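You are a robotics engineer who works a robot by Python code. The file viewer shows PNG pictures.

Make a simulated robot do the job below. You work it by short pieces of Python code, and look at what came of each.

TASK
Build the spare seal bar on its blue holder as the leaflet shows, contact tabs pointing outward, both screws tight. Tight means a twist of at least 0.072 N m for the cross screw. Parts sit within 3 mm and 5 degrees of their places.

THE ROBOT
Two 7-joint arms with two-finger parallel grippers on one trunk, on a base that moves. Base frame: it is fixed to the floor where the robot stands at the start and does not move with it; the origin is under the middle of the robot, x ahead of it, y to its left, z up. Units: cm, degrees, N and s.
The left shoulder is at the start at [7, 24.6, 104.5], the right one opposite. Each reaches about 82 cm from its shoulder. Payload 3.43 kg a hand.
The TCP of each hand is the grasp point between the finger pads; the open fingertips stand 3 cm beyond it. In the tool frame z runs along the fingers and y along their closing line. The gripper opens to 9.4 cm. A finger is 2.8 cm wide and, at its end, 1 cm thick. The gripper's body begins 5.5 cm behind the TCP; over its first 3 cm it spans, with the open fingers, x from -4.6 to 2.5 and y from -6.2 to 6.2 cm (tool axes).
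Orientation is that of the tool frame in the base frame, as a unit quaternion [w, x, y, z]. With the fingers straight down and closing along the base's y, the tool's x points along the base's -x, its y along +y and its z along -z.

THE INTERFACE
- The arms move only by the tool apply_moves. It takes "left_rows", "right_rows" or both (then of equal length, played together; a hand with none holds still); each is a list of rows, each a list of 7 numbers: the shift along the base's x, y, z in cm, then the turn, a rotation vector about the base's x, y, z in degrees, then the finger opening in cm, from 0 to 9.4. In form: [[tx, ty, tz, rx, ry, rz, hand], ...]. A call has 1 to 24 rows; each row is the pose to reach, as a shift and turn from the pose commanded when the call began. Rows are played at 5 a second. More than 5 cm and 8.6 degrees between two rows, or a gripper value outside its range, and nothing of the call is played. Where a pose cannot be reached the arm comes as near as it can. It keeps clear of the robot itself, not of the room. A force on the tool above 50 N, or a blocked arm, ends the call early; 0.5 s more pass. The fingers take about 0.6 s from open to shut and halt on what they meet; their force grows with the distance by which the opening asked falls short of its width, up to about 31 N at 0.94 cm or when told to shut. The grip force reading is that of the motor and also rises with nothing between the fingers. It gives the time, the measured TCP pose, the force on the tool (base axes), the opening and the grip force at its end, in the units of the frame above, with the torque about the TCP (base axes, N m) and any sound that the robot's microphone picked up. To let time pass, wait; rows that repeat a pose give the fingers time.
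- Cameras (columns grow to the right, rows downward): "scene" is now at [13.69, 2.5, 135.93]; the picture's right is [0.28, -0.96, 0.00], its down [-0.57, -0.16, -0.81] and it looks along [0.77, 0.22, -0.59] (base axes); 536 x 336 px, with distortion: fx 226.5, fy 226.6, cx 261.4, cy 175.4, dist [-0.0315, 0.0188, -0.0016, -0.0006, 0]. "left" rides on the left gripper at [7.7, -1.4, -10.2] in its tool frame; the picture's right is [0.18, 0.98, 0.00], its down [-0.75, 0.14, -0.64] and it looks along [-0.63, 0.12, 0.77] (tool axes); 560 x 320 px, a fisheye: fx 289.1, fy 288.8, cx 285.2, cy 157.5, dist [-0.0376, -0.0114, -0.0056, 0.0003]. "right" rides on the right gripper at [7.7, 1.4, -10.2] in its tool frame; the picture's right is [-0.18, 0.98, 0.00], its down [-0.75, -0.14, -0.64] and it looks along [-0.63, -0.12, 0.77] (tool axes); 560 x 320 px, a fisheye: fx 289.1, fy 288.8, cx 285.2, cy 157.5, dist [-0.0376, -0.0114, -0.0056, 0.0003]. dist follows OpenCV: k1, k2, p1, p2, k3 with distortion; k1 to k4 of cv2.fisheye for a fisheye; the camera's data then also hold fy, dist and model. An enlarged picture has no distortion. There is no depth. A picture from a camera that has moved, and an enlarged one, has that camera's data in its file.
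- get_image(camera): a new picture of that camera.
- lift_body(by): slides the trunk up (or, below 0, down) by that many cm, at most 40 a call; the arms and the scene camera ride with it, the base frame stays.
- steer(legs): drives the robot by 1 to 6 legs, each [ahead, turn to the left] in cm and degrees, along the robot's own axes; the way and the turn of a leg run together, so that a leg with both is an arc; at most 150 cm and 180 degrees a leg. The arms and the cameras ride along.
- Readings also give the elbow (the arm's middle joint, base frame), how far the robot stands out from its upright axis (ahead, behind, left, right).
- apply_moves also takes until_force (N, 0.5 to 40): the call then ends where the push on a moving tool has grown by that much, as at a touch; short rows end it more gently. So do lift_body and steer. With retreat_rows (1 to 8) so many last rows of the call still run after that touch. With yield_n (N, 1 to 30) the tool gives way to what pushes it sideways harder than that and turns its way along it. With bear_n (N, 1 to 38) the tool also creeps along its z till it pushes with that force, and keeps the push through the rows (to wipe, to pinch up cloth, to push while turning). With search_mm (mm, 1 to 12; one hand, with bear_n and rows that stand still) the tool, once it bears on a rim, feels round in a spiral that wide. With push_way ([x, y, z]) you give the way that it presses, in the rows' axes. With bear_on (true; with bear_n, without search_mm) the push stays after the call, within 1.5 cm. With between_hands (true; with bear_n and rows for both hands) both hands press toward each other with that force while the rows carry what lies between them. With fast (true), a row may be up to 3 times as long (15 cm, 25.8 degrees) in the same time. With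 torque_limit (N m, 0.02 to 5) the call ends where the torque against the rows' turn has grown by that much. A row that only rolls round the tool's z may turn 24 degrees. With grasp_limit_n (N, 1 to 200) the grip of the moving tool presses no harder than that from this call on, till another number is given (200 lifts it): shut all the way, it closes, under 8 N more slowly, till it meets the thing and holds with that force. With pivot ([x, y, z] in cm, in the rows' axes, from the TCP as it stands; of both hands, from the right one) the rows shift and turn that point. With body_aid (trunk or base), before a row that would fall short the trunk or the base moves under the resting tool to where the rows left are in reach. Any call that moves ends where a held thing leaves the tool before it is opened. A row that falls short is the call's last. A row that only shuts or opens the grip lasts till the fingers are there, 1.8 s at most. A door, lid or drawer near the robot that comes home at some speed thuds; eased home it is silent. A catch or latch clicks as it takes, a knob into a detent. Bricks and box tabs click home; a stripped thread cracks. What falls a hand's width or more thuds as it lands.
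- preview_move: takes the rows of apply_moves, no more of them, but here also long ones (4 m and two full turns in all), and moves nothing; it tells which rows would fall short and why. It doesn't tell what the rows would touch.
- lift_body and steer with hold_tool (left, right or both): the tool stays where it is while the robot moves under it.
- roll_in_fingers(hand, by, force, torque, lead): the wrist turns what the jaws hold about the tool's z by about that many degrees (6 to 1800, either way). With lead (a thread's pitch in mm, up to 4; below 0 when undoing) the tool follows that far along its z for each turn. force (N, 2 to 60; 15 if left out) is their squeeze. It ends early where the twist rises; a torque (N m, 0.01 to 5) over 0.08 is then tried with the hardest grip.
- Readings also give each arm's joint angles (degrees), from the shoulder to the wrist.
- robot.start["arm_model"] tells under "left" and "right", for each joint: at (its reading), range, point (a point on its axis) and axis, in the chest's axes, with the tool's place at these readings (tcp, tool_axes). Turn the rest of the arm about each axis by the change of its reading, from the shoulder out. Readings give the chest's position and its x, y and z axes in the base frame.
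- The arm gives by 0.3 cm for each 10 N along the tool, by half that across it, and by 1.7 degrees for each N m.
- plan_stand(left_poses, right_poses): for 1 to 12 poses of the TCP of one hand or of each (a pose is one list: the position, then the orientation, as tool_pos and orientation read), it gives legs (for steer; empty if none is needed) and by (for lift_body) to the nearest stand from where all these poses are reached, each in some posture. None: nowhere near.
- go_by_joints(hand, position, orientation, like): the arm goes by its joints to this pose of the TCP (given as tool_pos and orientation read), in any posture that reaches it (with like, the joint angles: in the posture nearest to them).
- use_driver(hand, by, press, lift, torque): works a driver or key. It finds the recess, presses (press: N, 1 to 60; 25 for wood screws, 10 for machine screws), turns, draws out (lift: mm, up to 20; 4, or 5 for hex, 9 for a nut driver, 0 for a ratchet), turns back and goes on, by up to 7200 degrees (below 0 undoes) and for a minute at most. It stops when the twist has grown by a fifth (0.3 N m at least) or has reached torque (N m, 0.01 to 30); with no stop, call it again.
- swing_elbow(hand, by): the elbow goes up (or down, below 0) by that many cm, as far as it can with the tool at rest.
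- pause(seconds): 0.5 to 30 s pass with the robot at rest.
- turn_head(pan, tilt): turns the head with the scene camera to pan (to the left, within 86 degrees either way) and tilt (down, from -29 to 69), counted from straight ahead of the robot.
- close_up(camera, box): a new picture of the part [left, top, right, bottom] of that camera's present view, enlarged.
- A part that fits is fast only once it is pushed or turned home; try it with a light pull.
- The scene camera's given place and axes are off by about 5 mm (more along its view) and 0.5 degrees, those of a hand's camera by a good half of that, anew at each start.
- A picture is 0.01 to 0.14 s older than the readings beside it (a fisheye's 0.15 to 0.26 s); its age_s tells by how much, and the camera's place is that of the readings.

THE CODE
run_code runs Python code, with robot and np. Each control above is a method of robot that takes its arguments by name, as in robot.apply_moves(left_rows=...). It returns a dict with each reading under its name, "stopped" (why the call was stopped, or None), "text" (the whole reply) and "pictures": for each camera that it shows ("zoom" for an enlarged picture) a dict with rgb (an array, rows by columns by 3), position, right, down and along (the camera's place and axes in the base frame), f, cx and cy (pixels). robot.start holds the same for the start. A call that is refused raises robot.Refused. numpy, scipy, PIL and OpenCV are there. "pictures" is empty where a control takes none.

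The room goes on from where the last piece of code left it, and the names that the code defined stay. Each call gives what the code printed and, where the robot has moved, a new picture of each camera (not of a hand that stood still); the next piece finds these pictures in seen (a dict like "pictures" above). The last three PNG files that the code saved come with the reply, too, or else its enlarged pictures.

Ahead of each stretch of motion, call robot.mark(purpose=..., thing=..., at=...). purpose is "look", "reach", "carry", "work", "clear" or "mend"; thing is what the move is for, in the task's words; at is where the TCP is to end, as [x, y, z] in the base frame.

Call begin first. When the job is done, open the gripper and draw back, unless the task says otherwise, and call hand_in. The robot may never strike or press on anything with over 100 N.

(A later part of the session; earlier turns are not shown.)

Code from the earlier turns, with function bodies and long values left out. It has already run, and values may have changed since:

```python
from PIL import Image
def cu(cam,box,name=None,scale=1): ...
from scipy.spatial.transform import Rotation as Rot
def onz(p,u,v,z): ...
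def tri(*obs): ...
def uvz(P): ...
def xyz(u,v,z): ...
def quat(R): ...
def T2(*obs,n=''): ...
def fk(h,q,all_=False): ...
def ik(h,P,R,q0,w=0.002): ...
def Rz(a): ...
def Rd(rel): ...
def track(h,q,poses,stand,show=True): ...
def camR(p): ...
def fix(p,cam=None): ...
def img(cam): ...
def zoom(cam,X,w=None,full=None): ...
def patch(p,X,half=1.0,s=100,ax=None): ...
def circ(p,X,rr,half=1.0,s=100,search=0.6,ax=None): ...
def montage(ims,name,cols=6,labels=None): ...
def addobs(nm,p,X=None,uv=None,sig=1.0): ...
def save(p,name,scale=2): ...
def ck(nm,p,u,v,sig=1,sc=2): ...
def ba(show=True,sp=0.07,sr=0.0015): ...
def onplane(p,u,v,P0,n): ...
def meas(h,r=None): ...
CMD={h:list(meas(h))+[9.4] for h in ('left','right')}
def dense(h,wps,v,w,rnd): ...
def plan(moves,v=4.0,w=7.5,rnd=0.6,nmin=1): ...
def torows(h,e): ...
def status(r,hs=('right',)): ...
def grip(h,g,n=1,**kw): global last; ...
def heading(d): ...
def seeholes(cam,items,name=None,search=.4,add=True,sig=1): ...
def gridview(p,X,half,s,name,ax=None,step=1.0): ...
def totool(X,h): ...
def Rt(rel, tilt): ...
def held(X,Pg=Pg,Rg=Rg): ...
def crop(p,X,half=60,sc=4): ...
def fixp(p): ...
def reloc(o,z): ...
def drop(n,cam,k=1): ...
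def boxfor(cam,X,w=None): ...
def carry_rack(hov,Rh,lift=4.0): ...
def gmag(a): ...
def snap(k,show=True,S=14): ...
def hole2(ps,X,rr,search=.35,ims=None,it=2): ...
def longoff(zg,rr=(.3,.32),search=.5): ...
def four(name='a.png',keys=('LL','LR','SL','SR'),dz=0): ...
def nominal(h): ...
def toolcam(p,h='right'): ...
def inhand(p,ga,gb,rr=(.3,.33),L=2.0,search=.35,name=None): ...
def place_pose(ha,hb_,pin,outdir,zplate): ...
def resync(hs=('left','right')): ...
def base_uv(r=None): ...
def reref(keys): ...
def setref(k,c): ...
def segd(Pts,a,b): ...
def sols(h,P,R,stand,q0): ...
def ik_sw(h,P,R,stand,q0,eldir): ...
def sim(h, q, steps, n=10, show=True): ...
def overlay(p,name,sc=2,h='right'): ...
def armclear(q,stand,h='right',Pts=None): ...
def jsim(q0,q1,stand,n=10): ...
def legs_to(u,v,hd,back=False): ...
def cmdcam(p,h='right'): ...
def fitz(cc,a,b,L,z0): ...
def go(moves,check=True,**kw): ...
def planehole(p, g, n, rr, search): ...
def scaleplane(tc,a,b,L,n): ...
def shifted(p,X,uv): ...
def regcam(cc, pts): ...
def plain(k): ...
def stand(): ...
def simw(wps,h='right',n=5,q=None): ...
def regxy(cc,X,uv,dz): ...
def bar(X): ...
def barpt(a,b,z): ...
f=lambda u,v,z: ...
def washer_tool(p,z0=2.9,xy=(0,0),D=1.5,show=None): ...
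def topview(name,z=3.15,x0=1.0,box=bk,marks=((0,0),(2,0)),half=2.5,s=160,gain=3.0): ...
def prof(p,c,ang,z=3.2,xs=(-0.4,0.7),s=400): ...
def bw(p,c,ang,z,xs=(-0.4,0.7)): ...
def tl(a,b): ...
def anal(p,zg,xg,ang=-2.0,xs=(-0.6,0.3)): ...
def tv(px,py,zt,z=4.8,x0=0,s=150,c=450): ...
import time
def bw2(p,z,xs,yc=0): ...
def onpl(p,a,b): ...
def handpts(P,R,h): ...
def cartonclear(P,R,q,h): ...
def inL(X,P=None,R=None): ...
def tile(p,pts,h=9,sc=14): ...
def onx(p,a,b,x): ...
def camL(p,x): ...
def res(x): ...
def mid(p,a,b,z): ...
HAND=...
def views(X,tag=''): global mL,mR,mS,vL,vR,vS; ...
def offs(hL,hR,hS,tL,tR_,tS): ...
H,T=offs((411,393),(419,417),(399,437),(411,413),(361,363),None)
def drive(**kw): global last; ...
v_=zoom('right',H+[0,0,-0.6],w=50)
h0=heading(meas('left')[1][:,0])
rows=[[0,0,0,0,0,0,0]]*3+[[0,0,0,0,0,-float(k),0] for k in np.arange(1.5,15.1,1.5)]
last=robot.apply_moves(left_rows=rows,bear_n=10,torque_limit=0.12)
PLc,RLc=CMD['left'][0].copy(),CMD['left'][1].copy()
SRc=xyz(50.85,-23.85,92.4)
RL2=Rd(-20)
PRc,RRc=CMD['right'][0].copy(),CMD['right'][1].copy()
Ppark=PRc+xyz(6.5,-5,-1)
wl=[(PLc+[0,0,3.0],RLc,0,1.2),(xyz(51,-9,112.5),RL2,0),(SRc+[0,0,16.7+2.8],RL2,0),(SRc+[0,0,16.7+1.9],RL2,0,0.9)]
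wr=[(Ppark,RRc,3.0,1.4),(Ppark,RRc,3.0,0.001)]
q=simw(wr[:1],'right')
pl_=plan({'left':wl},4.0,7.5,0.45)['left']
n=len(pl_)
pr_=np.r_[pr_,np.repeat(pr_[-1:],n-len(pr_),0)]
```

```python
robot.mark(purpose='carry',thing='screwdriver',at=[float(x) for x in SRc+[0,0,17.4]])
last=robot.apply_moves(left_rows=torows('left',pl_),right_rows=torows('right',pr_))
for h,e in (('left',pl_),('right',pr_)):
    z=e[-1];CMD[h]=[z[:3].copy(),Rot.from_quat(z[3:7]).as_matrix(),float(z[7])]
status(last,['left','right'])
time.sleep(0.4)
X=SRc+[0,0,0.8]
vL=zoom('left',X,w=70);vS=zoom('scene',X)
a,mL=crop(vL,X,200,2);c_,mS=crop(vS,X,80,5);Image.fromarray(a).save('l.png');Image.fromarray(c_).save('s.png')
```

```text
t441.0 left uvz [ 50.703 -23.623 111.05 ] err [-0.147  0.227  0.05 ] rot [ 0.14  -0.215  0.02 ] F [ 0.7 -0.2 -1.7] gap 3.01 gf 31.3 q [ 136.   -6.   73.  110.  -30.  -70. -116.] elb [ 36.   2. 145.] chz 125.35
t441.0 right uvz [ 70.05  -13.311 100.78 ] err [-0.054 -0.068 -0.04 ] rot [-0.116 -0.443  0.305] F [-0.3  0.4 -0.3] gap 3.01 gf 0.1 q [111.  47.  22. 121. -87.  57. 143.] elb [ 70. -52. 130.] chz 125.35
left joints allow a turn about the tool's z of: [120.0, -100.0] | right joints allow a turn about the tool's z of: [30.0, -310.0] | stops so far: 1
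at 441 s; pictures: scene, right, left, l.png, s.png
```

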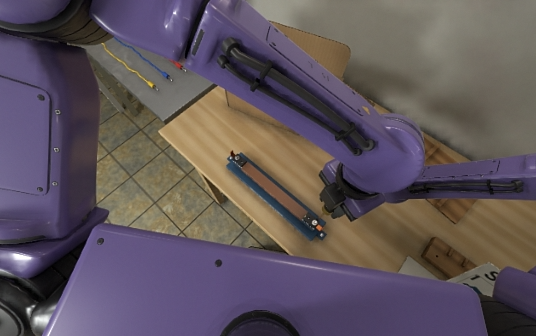

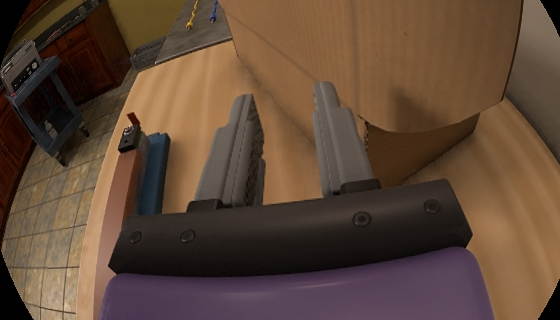

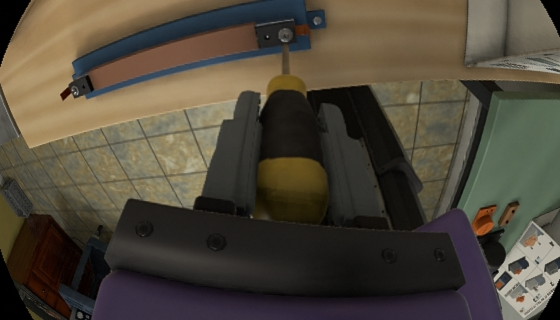

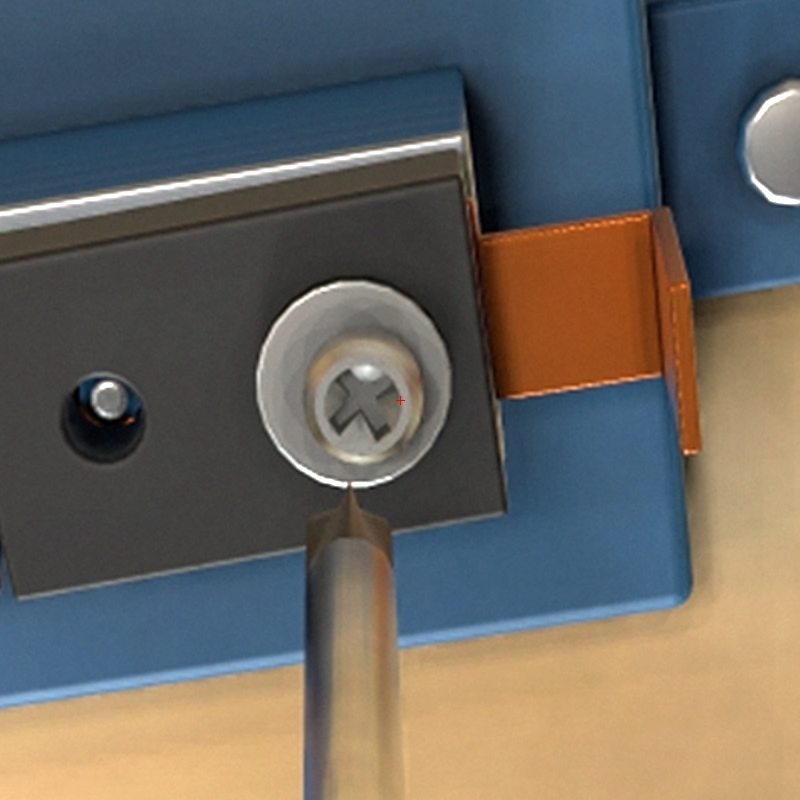

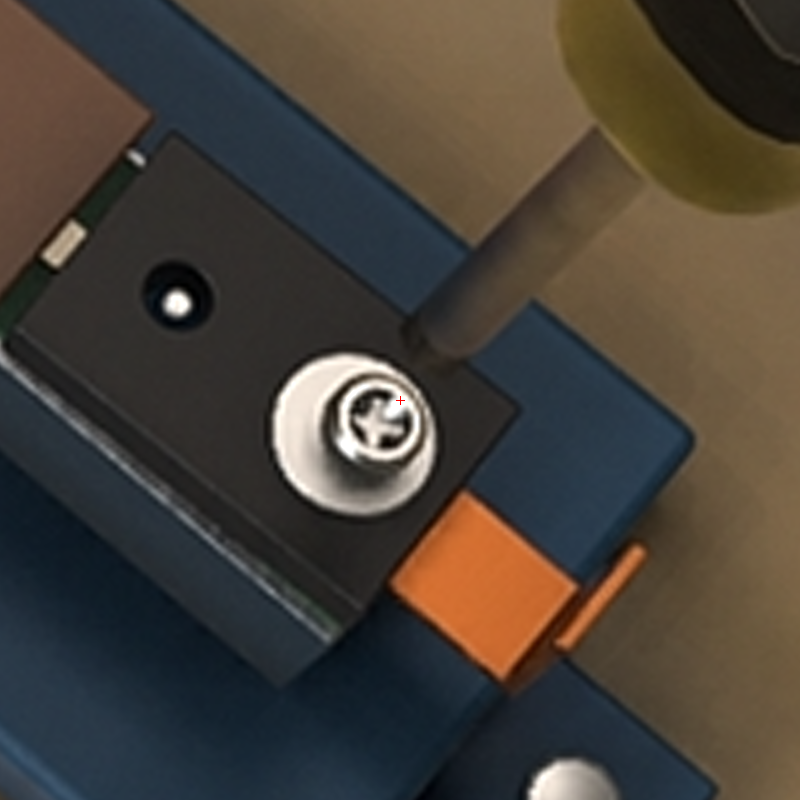

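```python
H2,e=tri((vL,*mL(361,408)),(vS,*mS(381,416)));print(uvz(H2),e)
H2=onz(vL,*mL(361,408),92.42);cS=shifted(vS,H2,mS(381,416))
T,e=tri((vL,*mL(350,496)),(cS,*mS(410,366)));print('stereo',uvz(T-H2),e)
tl_=toolcam(vL,'left');PL,RL=meas('left')
tp=onz(tl_,*mL(350,496),16.7);zh=16.7+(PL[2]-16.675-92.42)
hd_=onz(tl_,*mL(361,408),zh);print('tip tool',tp,'head tool',hd_,'offset uvz',uvz(RL@(tp-hd_)))
print('washer dia',np.linalg.norm(onz(tl_,*mL(257,386),zh+0.7)-onz(tl_,*mL(451,382),zh+0.7)))
```

```text
[ 50.737 -23.688  92.894] [0.137, 0.137]
stereo [-0.064  0.103  1.848] [0.014, 0.014]
tip tool [ 0.132 -0.067 16.7  ] head tool [ 0.183  0.008 18.655] offset uvz [-0.03   0.083  1.955]
washer dia 1.4655880563756092
at 441 s; pictures: none, as the robot has not moved
```

```python
P1=CMD['left'][0]+xyz(0.05,-0.09,-1.33)
r=go({'left':[(P1,RL2,0,0.6)]},rnd=0.3)
time.sleep(0.4)
def views2(X):
    global vL,vS,mL,mS
    vL=zoom('left',X,w=70);vS=zoom('scene',X)
    a,mL=crop(vL,X,200,2);c_,mS=crop(vS,X,80,5);Image.fromarray(a).save('l.png');Image.fromarray(c_).save('s.png')
views2(H2)
```

```text
t442.3 left uvz [ 50.77  -23.851 109.76 ] err [-0.13   0.089  0.09 ] rot [ 0.14  -0.215  0.02 ] F [-0.2  0.5  0.1] gap 3.01 gf 31.4 q [ 135.   -7.   72.  110.  -31.  -68. -116.] elb [ 36.   2. 145.] chz 125.43
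left joints allow a turn about the tool's z of: [120.0, -80.0] | stops so far: 1
at 442 s; pictures: scene, left, l.png, s.png
```

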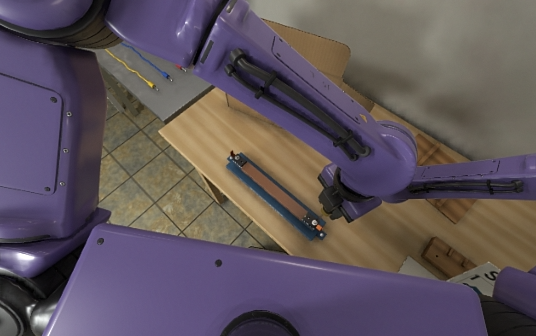

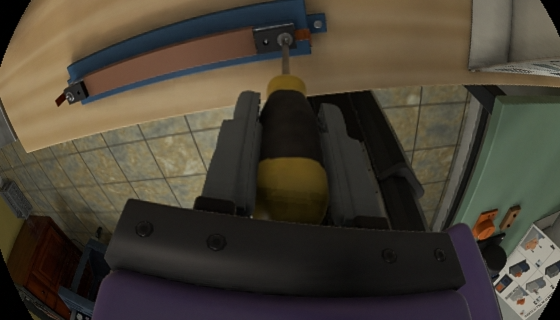

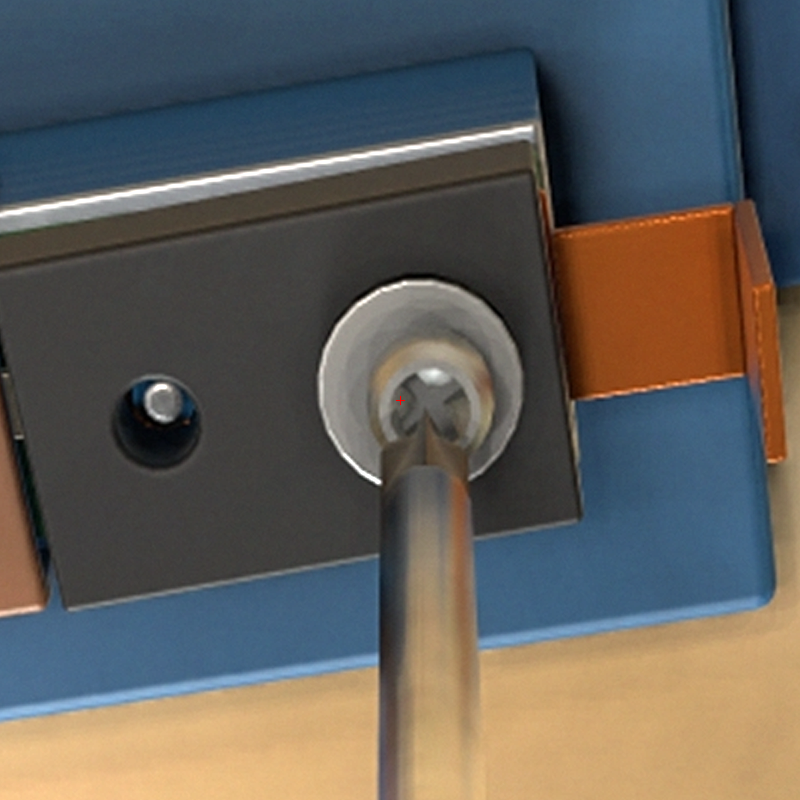

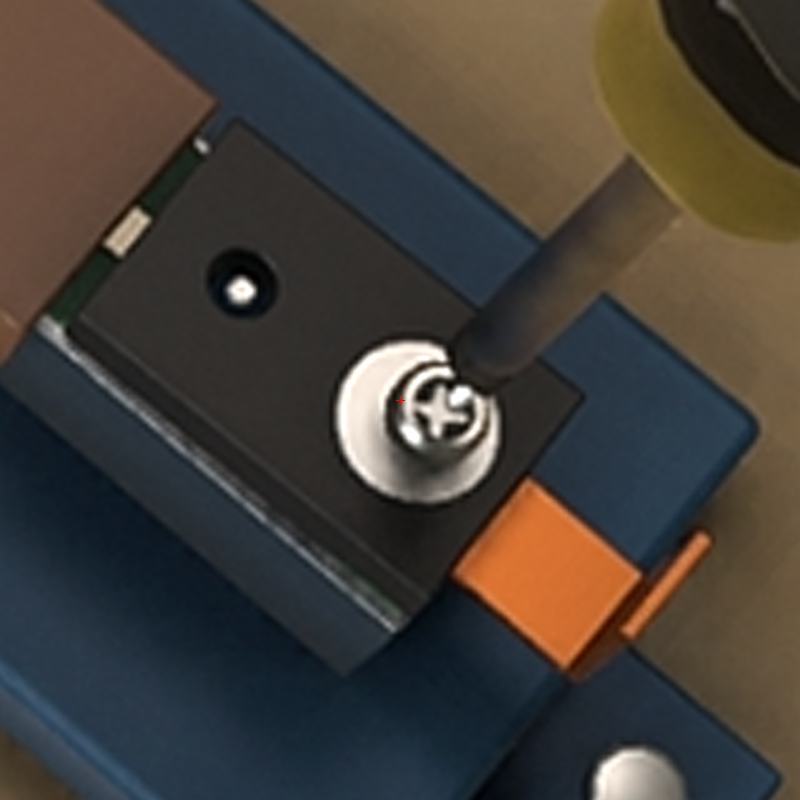

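```python
robot.mark(purpose='work',thing='right cross screw',at=[float(x) for x in CMD['left'][0]+[0,0,-1.3]])
import warnings;warnings.simplefilter('ignore')
drive(by=3600,press=10,lift=4,torque=0.13)
time.sleep(0.3);views2(H2+[0,0,-0.3])
```

```text
time: 482.8 | stops so far: 1 | turned: 0.0 | stopped: the arm has no room here | stopped: the arm has no room here | tcp [ 50.495 -23.88  108.77 ] hd -143 lean 1.2 q [63.1, -6.8, 107.7, 111.3, -37.9, -162.8, -173.5] T [0.2, -0.04, -0.01] F [0.4, 1.2, 3.2] gap 3.01
at 483 s; pictures: scene, left, l.png, s.png
```

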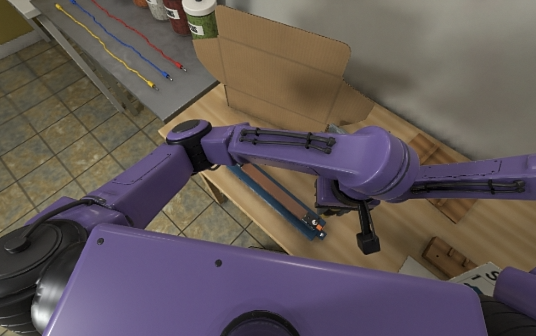

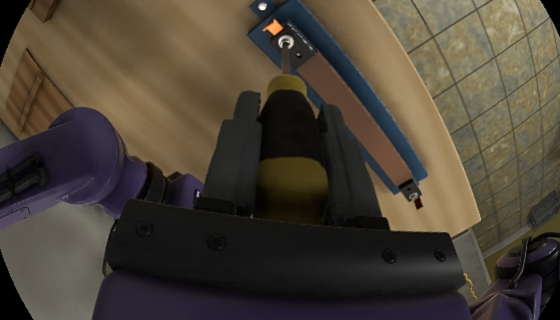

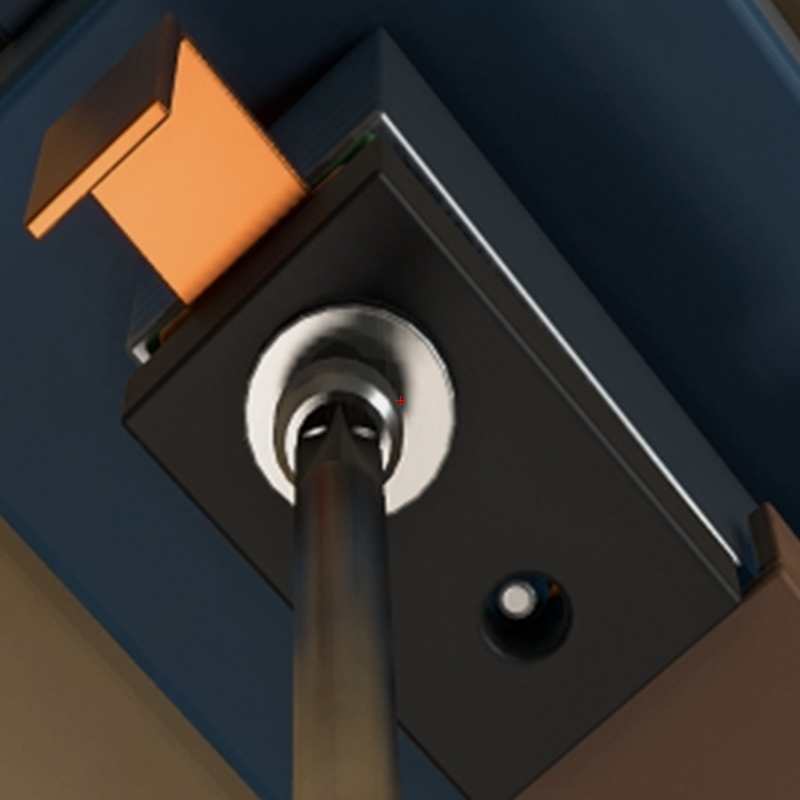

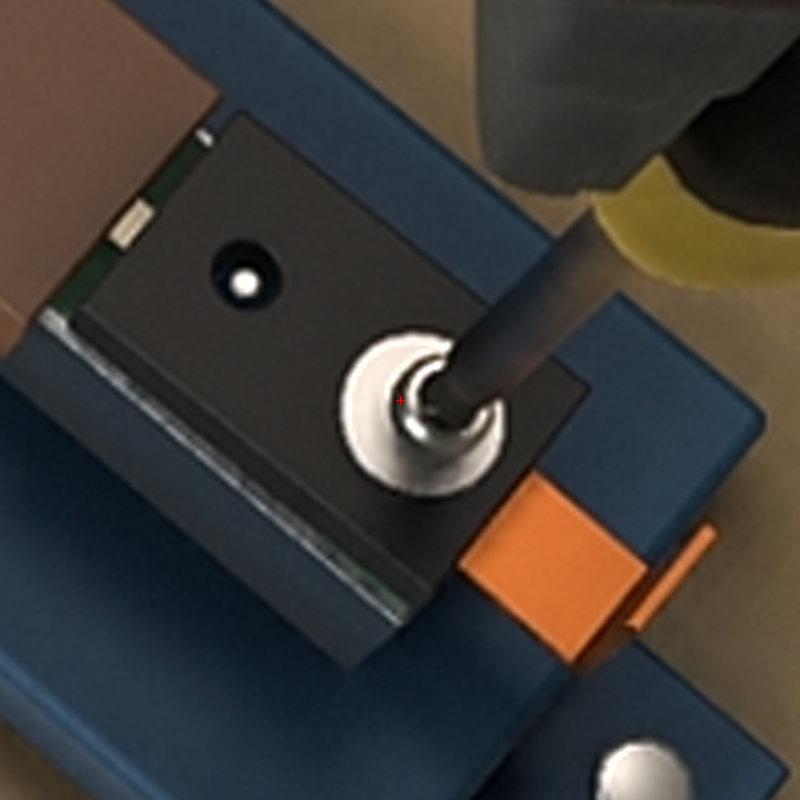

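```python
print(last['text'])
for a in (100,200,260,300,340):
    rows=[[0,0,2,0,0,0,0]]+[[0,0,2,0,0,float(k),0] for k in np.arange(20,a+1,20.0)]
    print(a,robot.preview_move(left_rows=rows)['text'])
poses=[[*map(float,SRc+[0,0,16.5]),*map(float,quat(Rd(h)))] for h in range(0,360,30)]
print(robot.plan_stand(left_poses=poses)['text'])
```

```text
time: 482.8
left_tool_pos: [53.88, 14.73, 108.77]
left_orientation: [0.01, -0.628, 0.778, 0.004]
left_contact_force: [0.4, 1.2, 3.2]
left_torque: [0.2, -0.04, -0.01]
left_finger_gap: 3.01
left_finger_force: 31.4
left_joint angles: [63.1, -6.8, 107.7, 111.3, -37.9, -162.8, -173.5]
left_elbow: [27.8, 29.56, 112.94]
right_tool_pos: [61.87, 35.44, 100.8]
right_orientation: [-0.568, 0.371, 0.658, 0.326]
right_contact_force: [0.2, -0.2, -0.1]
right_torque: [-0.01, 0.01, -0.03]
right_finger_gap: 3.01
right_finger_force: 0.0
right_joint angles: [111.7, 46.8, 21.7, 121.5, -86.7, 56.5, 143.1]
right_elbow: [86.81, 5.77, 130.32]
trunk travel left (down, up): [-83.2, 0.8]
robot x, y, heading: [35.74, -6.85, 73.0]
stands out: [52.2, 27.2, 30.9, 53.0]
chest position: [35.87, -6.91, 125.25]
chest axes: [[0.2929, 0.9561, -0.0001], [-0.9561, 0.2929, 0.0001], [0.0001, 0.0001, 1.0]]
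head pan, tilt: [9.9, 66.0]
stops so far: 1
turned: 0.0
stopped: the arm has no room here
100 every row is in reach
200 every row is in reach
260 every row is in reach
300 every row is in reach
340 every row is in reach
legs: []
by: 0.0
at 483 s; pictures: scene
```

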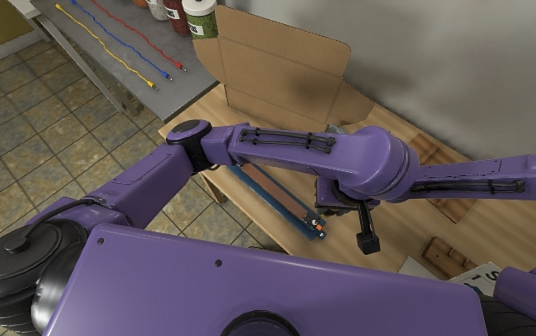

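```python
PLc,RLc=CMD['left'][0].copy(),CMD['left'][1].copy()
tipw=PLc+RLc@np.array([0.05,0,16.7]);print('tip',uvz(tipw))
Ptop=P1.copy()+[0,0,0.3]
robot.mark(purpose='mend',thing='right cross screw',at=[float(x) for x in Ptop])
pl_=[(PLc+[0,0,1.2],RLc,0,0.6),(Ptop,Rd(-143),0,0.5)]
r=go({'left':pl_},rnd=0.2)
rows=[[0,0,0,0,0,float(k),0] for k in np.arange(20,161,20.0)]
last=robot.apply_moves(left_rows=rows);CMD['left'][1]=Rd(17);status(last,['left'])
```

```text
tip [ 50.793 -23.786  92.073]
t484.3 left uvz [ 50.802 -24.09  109.93 ] err [-0.098 -0.15  -0.04 ] rot [0.018 0.573 0.221] F [-0.5 -0.5 -1.1] gap 3.01 gf 31.4 q [  65.   -8.  109.  109.  -35. -163. -174.] elb [ 41.   4. 114.] chz 125.24
left joints allow a turn about the tool's z of: [0.0, -360.0] | stops so far: 1
t486.4 left uvz [ 51.091 -23.969 109.66 ] err [ 0.191 -0.029 -0.31 ] rot [-0.023 -0.112  0.042] F [ 0.7 -0.9 -1.5] gap 3.01 gf 31.5 q [  96.   -1.   93.  110.  -48. -110.  -49.] elb [ 41.   8. 128.] chz 124.95
left joints allow a turn about the tool's z of: [150.0, -250.0] | stops so far: 1
at 486 s; pictures: scene, left
```

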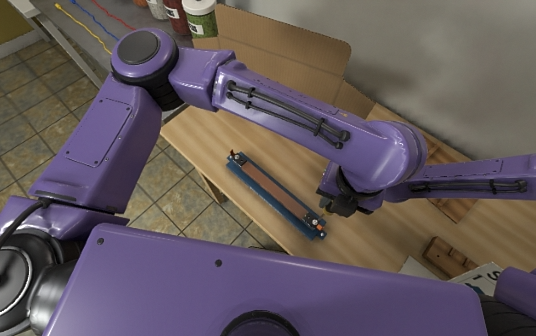

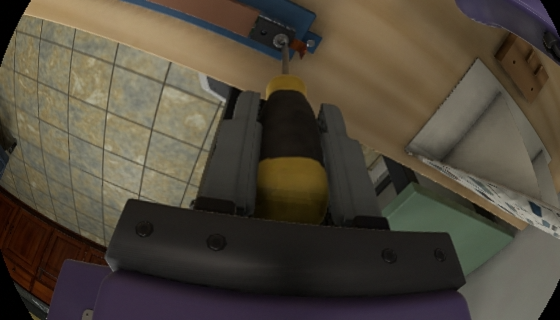

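```python
rows=[[0,0,0,0,0,float(k),0] for k in np.arange(20,121,20.0)]
last=robot.apply_moves(left_rows=rows);CMD['left'][1]=Rd(137);status(last,['left'])
time.sleep(0.4);views2(H2)
```

```text
t488.2 left uvz [ 51.017 -24.208 109.86 ] err [ 0.117 -0.268 -0.11 ] rot [0.562 0.113 0.338] F [ 0.6 -0.7 -1.6] gap 3.0 gf 30.9 q [124.  -4.  77. 109. -38. -80.  51.] elb [ 38.   4. 141.] chz 125.11
left joints allow a turn about the tool's z of: [280.0, -120.0] | stops so far: 1
at 488 s; pictures: scene, left, l.png, s.png
```

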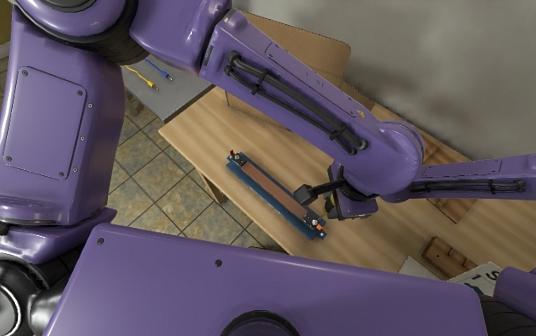

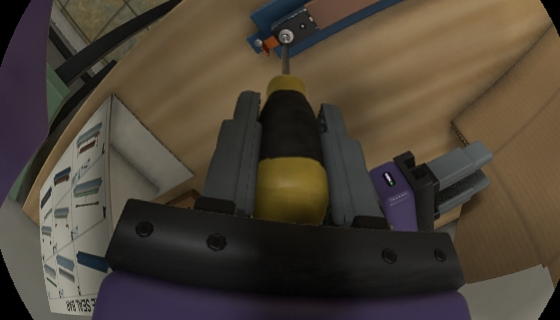

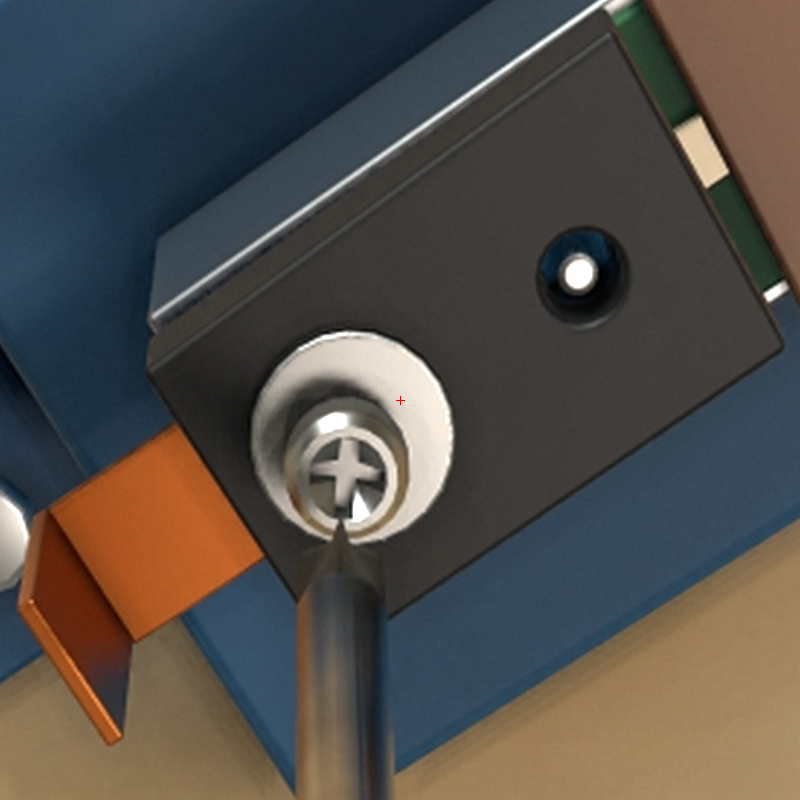

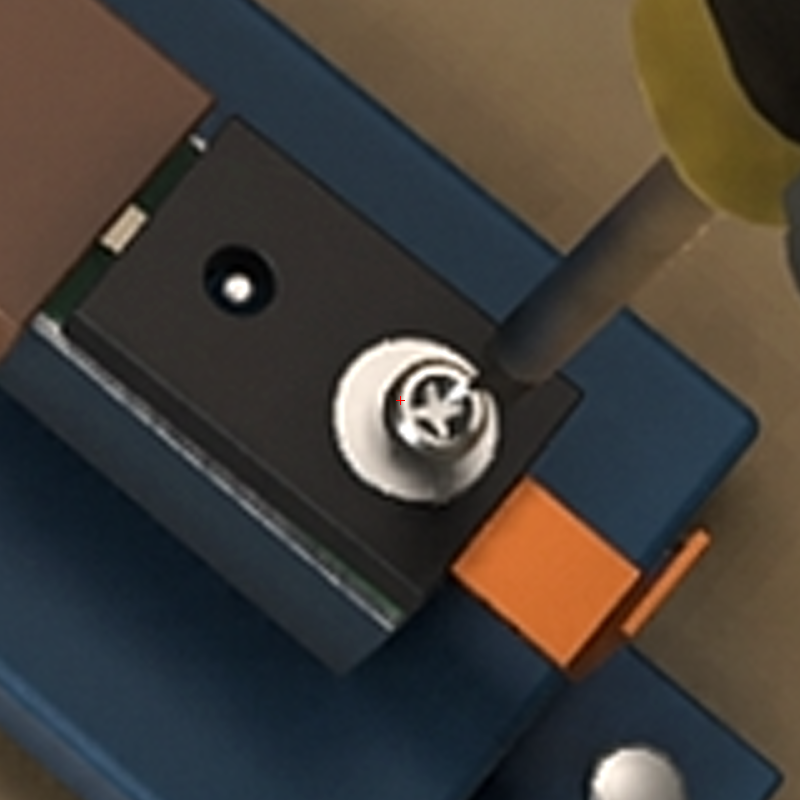

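```python
Hh=onz(vL,*mL(344,482),92.42);cS=shifted(vS,Hh,mS(442,403))
T,e=tri((vL,*mL(340,534)),(cS,*mS(489,381)));print('stereo',uvz(T-Hh),e)
tl_=toolcam(vL,'left');PL,RL=meas('left')
tp=onz(tl_,*mL(340,534),16.7);zh=16.7+(PL[2]-16.675-92.42)
hd_=onz(tl_,*mL(344,482),zh);d=RL@(tp-hd_);print('tip tool',tp,'head tool',hd_,'offset uvz',uvz(d))
```

```text
stereo [ 0.16  -0.142  0.691] [0.056, 0.056]
tip tool [ 0.056 -0.085 16.7  ] head tool [ 0.184 -0.08  17.465] offset uvz [ 0.093 -0.098  0.764]
at 488 s; pictures: none, as the robot has not moved
```

```python
robot.mark(purpose='work',thing='right cross screw',at=[float(x) for x in CMD['left'][0]+[0,0,-1.5]])
r=go({'left':[(CMD['left'][0]+xyz(-0.12,0.12,-0.15),Rd(137),0,0.3)]},rnd=0.1)
drive(by=3600,press=10,lift=4,torque=0.13)
time.sleep(0.3);views2(H2+[0,0,-0.3])
```

```text
t488.8 left uvz [ 50.968 -24.035 109.6  ] err [ 0.188 -0.215 -0.22 ] rot [0.476 0.189 0.223] F [ 0.6  0.5 -0.5] gap 3.0 gf 30.4 q [124.  -4.  77. 110. -38. -79.  51.] elb [ 38.   5. 140.] chz 125.11
left joints allow a turn about the tool's z of: [280.0, -130.0] | stops so far: 1
time: 539.2 | stops so far: 1 | turned: 426.0 | stopped: None | tcp [ 50.831 -23.811 109.2  ] hd -98 lean 0.3 q [101.4, -0.8, 89.0, 110.5, -48.1, -102.3, -167.5] T [-0.03, -0.01, 0.05] F [-0.8, 0.4, 0.4] gap 3.0
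at 539 s; pictures: scene, left, l.png, s.png
```

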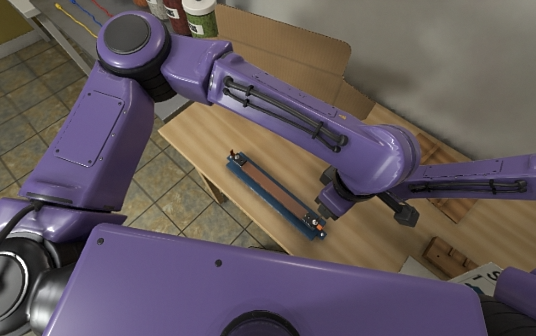

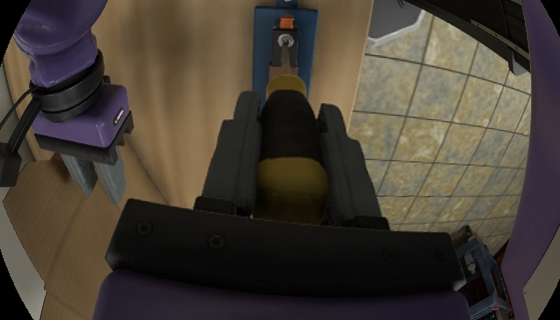

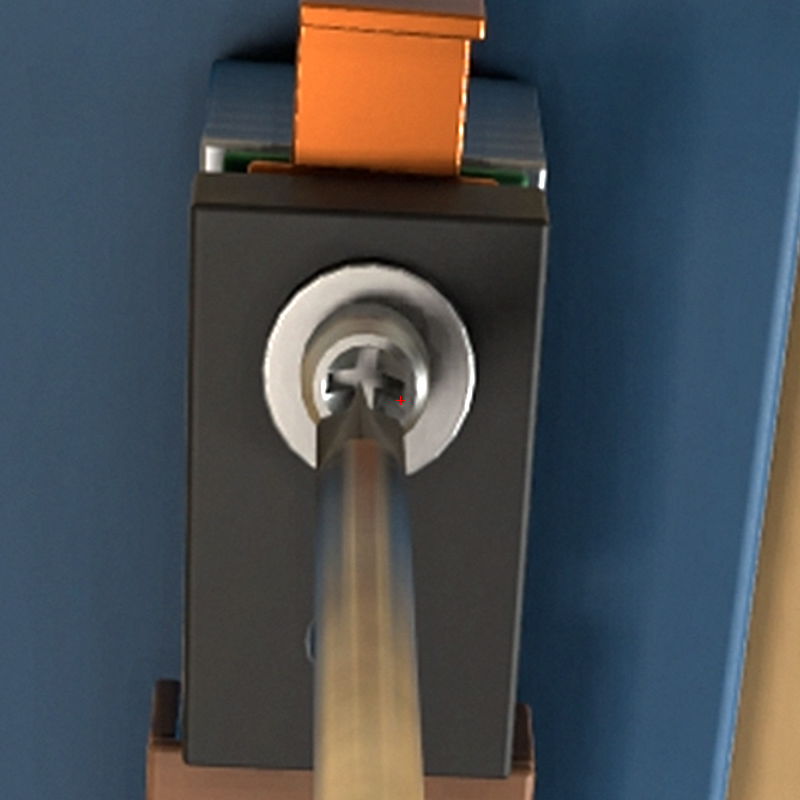

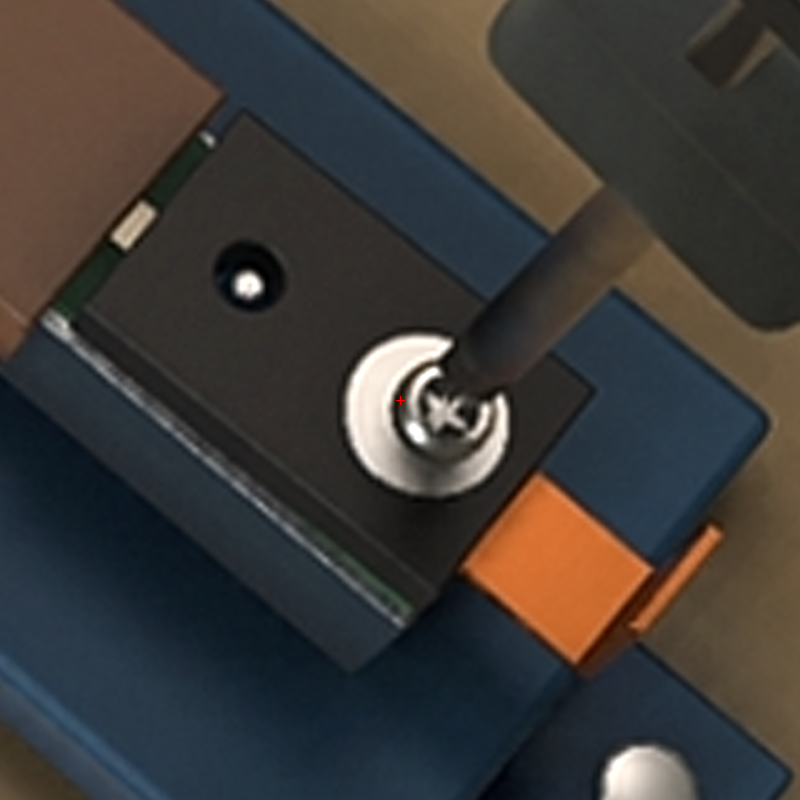

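```python
drive(by=3600,press=10,lift=4,torque=0.13)
time.sleep(0.3);views2(H2+[0,0,-0.3])
```

```text
time: 590.5 | stops so far: 1 | turned: 732.0 | stopped: None | tcp [ 50.813 -24.047 108.91 ] hd -70 lean 0.6 q [122.7, -4.1, 77.7, 110.0, -39.7, -79.9, -155.2] T [0.01, -0.03, -0.02] F [-0.5, 0.9, -1.2] gap 3.0
at 591 s; pictures: scene, left, l.png, s.png
```

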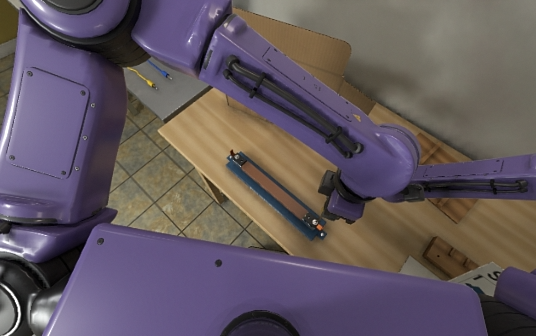

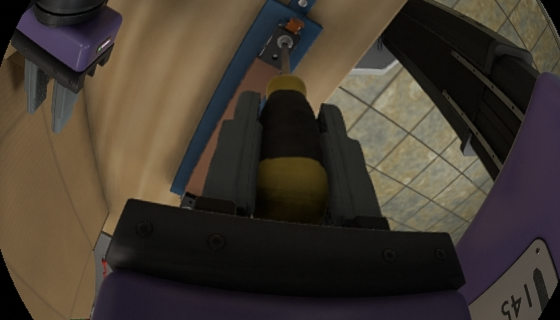

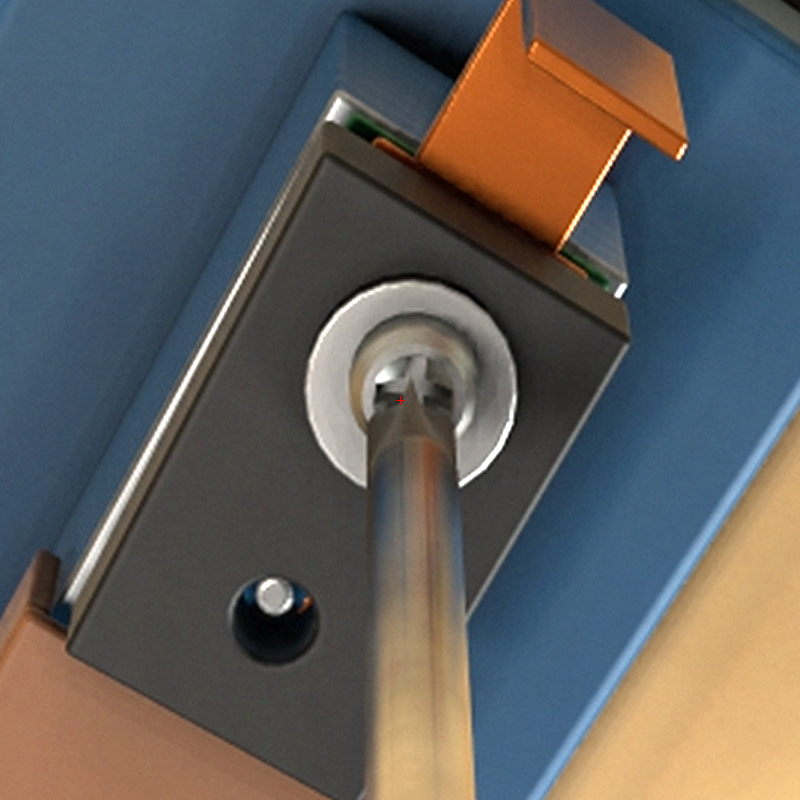

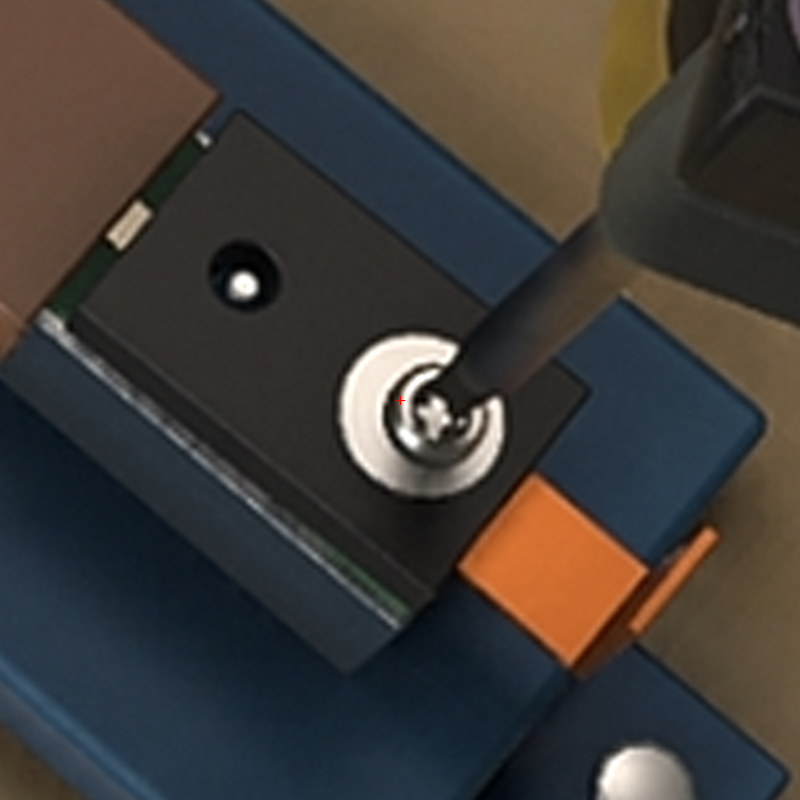

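```python
drive(by=1500,press=10,lift=4,torque=0.13)
time.sleep(0.3);views2(H2+[0,0,-0.3])
```

```text
time: 602.7 | stops so far: 1 | turned: 114.0 | stopped: the twist has grown | stopped: the twist has grown | tcp [ 50.835 -23.96  108.39 ] hd -25 lean 0.1 q [134.7, -7.6, 70.8, 110.4, -31.8, -66.9, -121.7] T [-0.04, 0.03, -0.02] F [0.0, -0.7, 1.3] gap 3.02
at 603 s; pictures: scene, left, l.png, s.png
```

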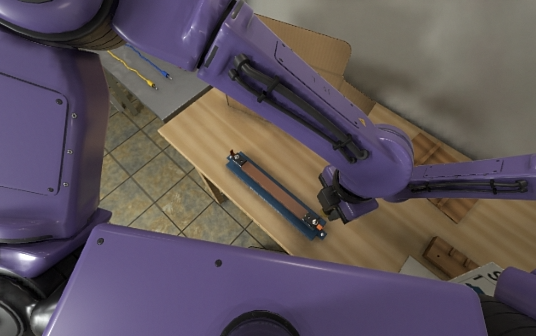

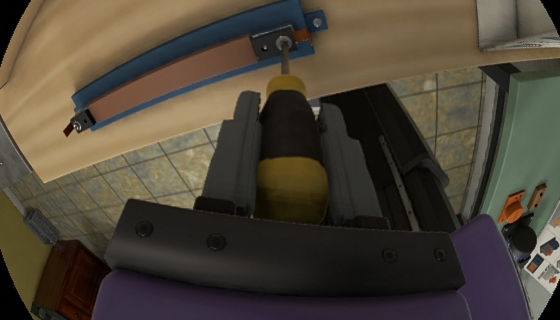

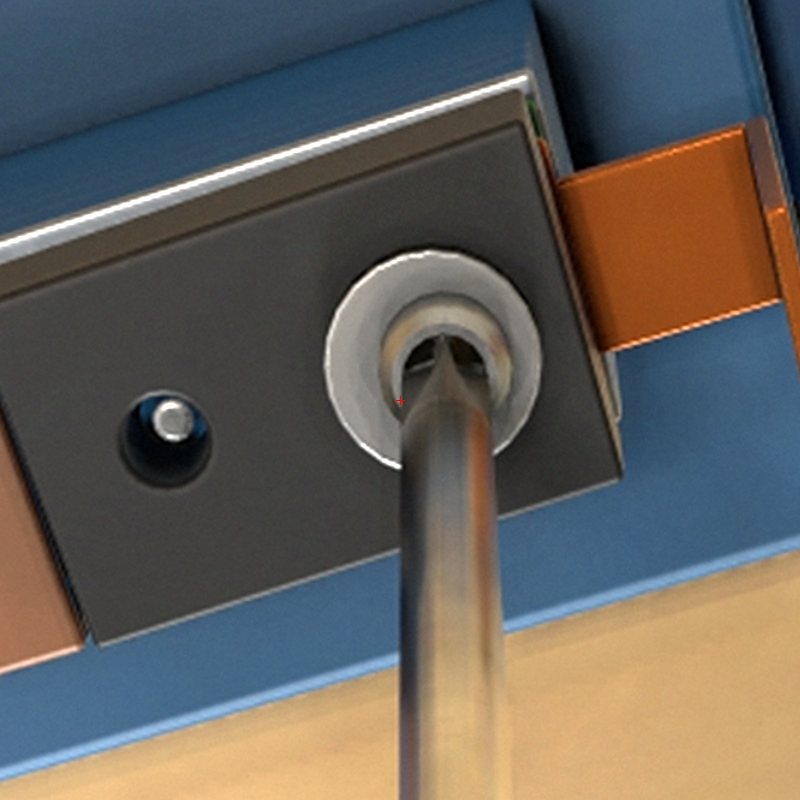

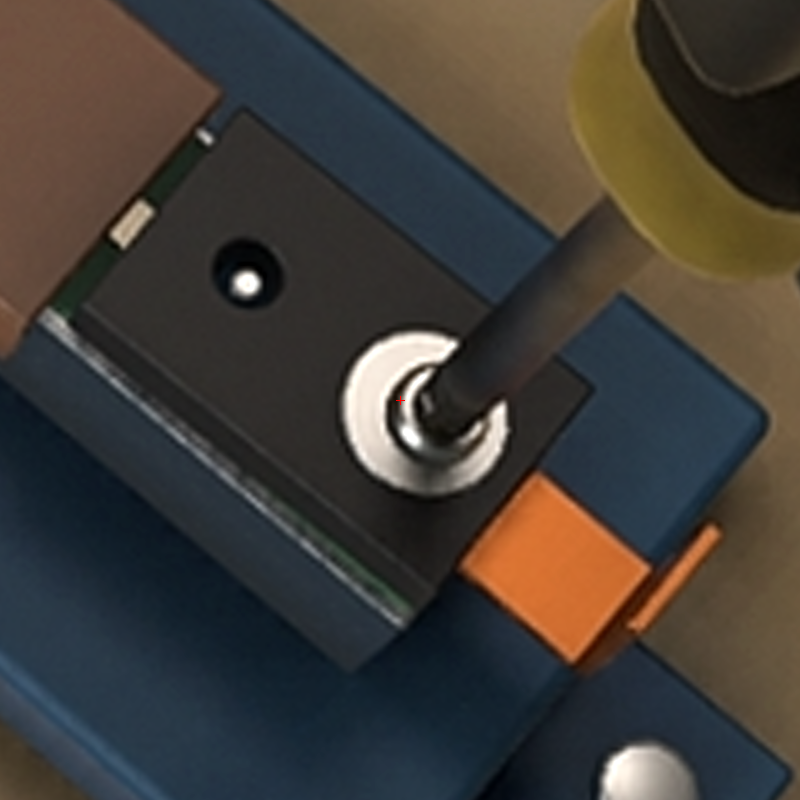

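```python
h0=heading(meas('left')[1][:,0])
rows=[[0,0,0,0,0,0,0]]*3+[[0,0,0,0,0,-float(k),0] for k in np.arange(1.5,15.1,1.5)]
last=robot.apply_moves(left_rows=rows,bear_n=10,torque_limit=0.12);resync(['left'])
print(last['stopped'],'turned',h0-heading(meas('left')[1][:,0]),'T',last['left_torque'],'F',last['left_contact_force'],uvz(meas('left')[0]))
print([l for l in last['text'].split('\n') if not l.startswith(('left_','right_','trunk','robot x','stands','chest','head pan'))])
print(uvz(HAND['L'][0]),heading(HAND['L'][1][:,0]),uvz(HAND['R'][0]),last['left_joint angles'])
```

```text
stopped in row 8 (left hand): the torque grew by the amount asked; the commanded pose is now the measured one turned 4.618536126741464 T [0.02, 0.02, 0.03] F [0.3, -0.4, 0.7] [ 50.768 -24.1   108.42 ]
['time: 604.8', "left joints allow a turn about the tool's z of: [110.0, -70.0]", 'stops so far: 1', 'stopped in row 8 (left hand): the torque grew by the amount asked; the commanded pose is now the measured one']
[ 64.039  -6.24  109.8  ] 169.99581130762718 [ 63.604  -8.243 101.82 ] [133.9, -7.7, 71.4, 110.2, -32.6, -68.0, -124.8]
at 605 s; pictures: scene, left
```

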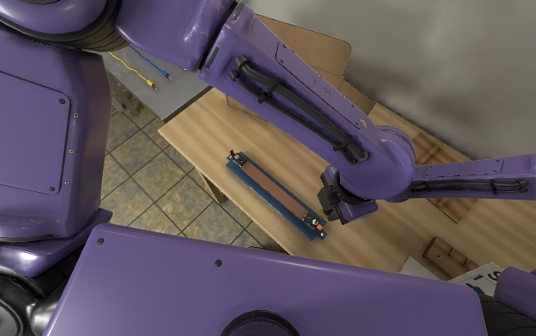

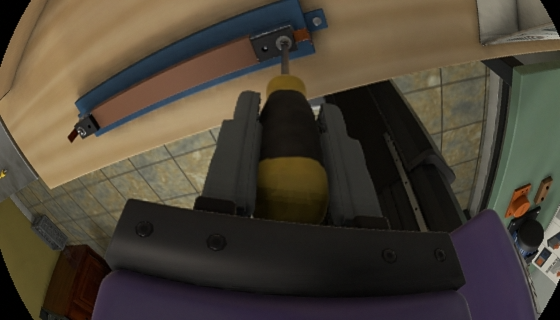

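```python
PLc,RLc=CMD['left'][0].copy(),CMD['left'][1].copy()
PLH,RLH=HAND['L'][:2];PRH,RRH=HAND['R'][:2]
wl=[(PLc+[0,0,2.5],RLc,0,1.3),(xyz(52,-14,112),Rd(10),0),(xyz(57,-4,111.5),Rd(95),0),(PLH+xyz(-0.8,1.0,0.3),Rd(160),0),(PLH,RLH,0)]
Ppre=PRH-RRH[:,2]*4.5
pl_=plan({'left':wl},4.0,8.2,0.4)['left'];n=len(pl_);print(n)
pr_=plan({'right':[(Ppre,RRH,3.0,1.0)]},4.0,7.5,0.45)['right'];m=len(pr_);print(m)
cur=np.r_[CMD['right'][0],Rot.from_matrix(CMD['right'][1]).as_quat(),3.0]
pr_=np.r_[np.repeat(cur[None],n-m,0),pr_]
simw(wl,'left')
idx=np.unique(np.round(np.linspace(0,n-1,min(n,24))).astype(int))
print(robot.preview_move(left_rows=torows('left',pl_[idx]),right_rows=torows('right',pr_[idx]))['text'])
```

```text
28
9
[ 51. -24. 111.] [ 136.   -6.   74.  109.  -29.  -72. -125.] err 0.00 clear [49.  55.6 26.3 22.5] elbow [ 36.   2. 145.]
[ 52. -14. 112.] [ 144.    6.   60.  116.  -23.  -66. -105.] err 0.00 clear [49.  56.4 29.  25.1] elbow [ 31.   6. 148.]
[ 57.  -4. 112.] [153.  -3.  37. 107.  -2. -59. -56.] err 0.00 clear [49.  56.4 37.8 34.3] elbow [ 30.   1. 149.]
[ 63.  -5. 110.] [151. -22.  27.  91.  22. -63.  -5.] err 0.00 clear [49.  53.3 43.1 40.1] elbow [ 35.  -6. 147.]
[ 64.  -6. 110.] [150. -23.  27.  89.  21. -63.   7.] err 0.00 clear [49.  52.6 41.9 39. ] elbow [ 35.  -6. 146.]
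left hand would fall short: row 22, 23, 24 (row 22: joint 6, 7 at its end (1 is at the shoulder); short by 0.6 cm and 95.0 degrees; another posture of the arm reaches the last pose; with body_aid the robot looks for a place from which the rows are in reach)
at 605 s; pictures: scene
```

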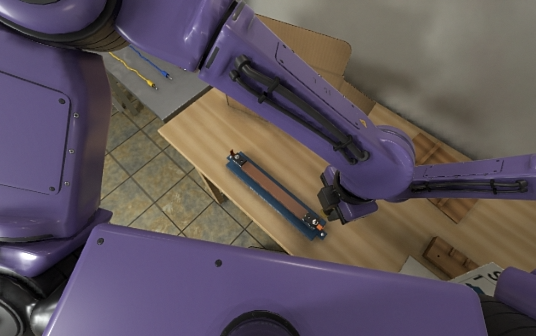

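```python
robot.mark(purpose='carry',thing='screwdriver',at=[float(x) for x in PLH])
wl=[(PLc+[0,0,2.5],RLc,0,1.3),(xyz(51.5,-14,112),Rd(5),0),(xyz(54,-2,111.5),Rd(60),0)]
r=go({'left':wl},rnd=0.4,w=8.2)
wl2=[(PLH+xyz(-2,1.2,0.5),Rd(150),0),(PLH,RLH,0)]
simw(wl2,'left')
go({'left':wl2,'right':[(Ppre,RRH,3.0,1.0)]},preview=True,w=8.2)
```

```text
t608.3 left uvz [ 54.145  -1.905 111.46 ] err [ 0.145  0.095 -0.04 ] rot [-0.094 -0.132 -0.05 ] F [ 0.3 -0.1 -0.9] gap 2.99 gf 31.2 q [150.  10.  40. 114. -16. -62. -81.] elb [ 27.   7. 149.] chz 124.8
left joints allow a turn about the tool's z of: [170.0, -130.0] | stops so far: 1
[ 62.  -5. 110.] [151. -18.  29.  94.  17. -61. -12.] err 0.00 clear [49.  54.5 43.3 40.2] elbow [ 34.  -4. 147.]
[ 64.  -6. 110.] [150. -23.  27.  89.  21. -63.   7.] err 0.00 clear [49.  52.6 41.9 39. ] elbow [ 35.  -6. 146.]
16 rows: every row is in reach
at 608 s; pictures: scene, left
```

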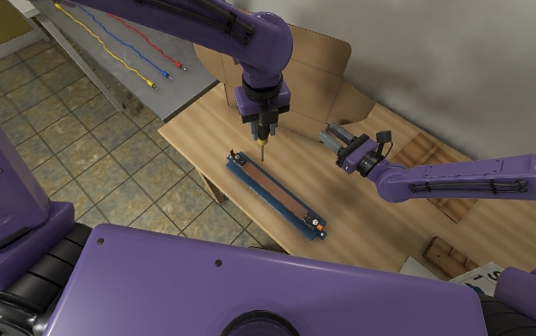

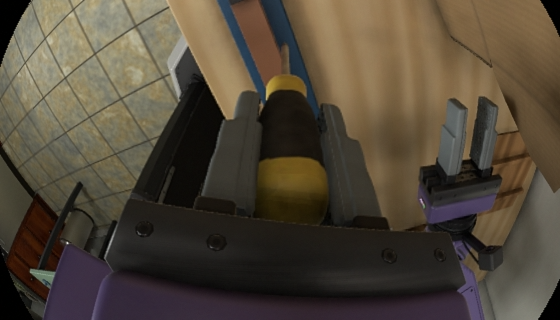

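```python
r=go({'left':wl2,'right':[(Ppre,RRH,3.0,1.0)]},w=8.2,rnd=0.4)
time.sleep(0.4)
p60=fix(cu('right',[170,0,400,230],'r.png',2),'right')
pL4=fix(cu('left',[160,0,420,260],'l.png',2),'left')
```

```text
t611.8 left uvz [ 64.093  -6.309 109.85 ] err [ 0.054 -0.069  0.05 ] rot [ 0.246  0.099 -0.217] F [-0.1  0.1 -1. ] gap 2.99 gf 31.1 q [143. -13.  36.  89.   2. -64.  20.] elb [ 36.  -1. 146.] chz 124.8
t611.8 right uvz [ 62.904 -12.783 102.41 ] err [ 0.073 -0.152 -0.036] rot [-0.042 -0.428  0.122] F [-1.   0.6 -0.1] gap 3.01 gf 0.1 q [111.  46.  24. 134. -76.  62. 126.] elb [ 70. -52. 130.] chz 124.8
left joints allow a turn about the tool's z of: [270.0, -10.0] | right joints allow a turn about the tool's z of: [50.0, -310.0] | stops so far: 1
at 612 s; pictures: scene, right, left, r.png, l.png
```

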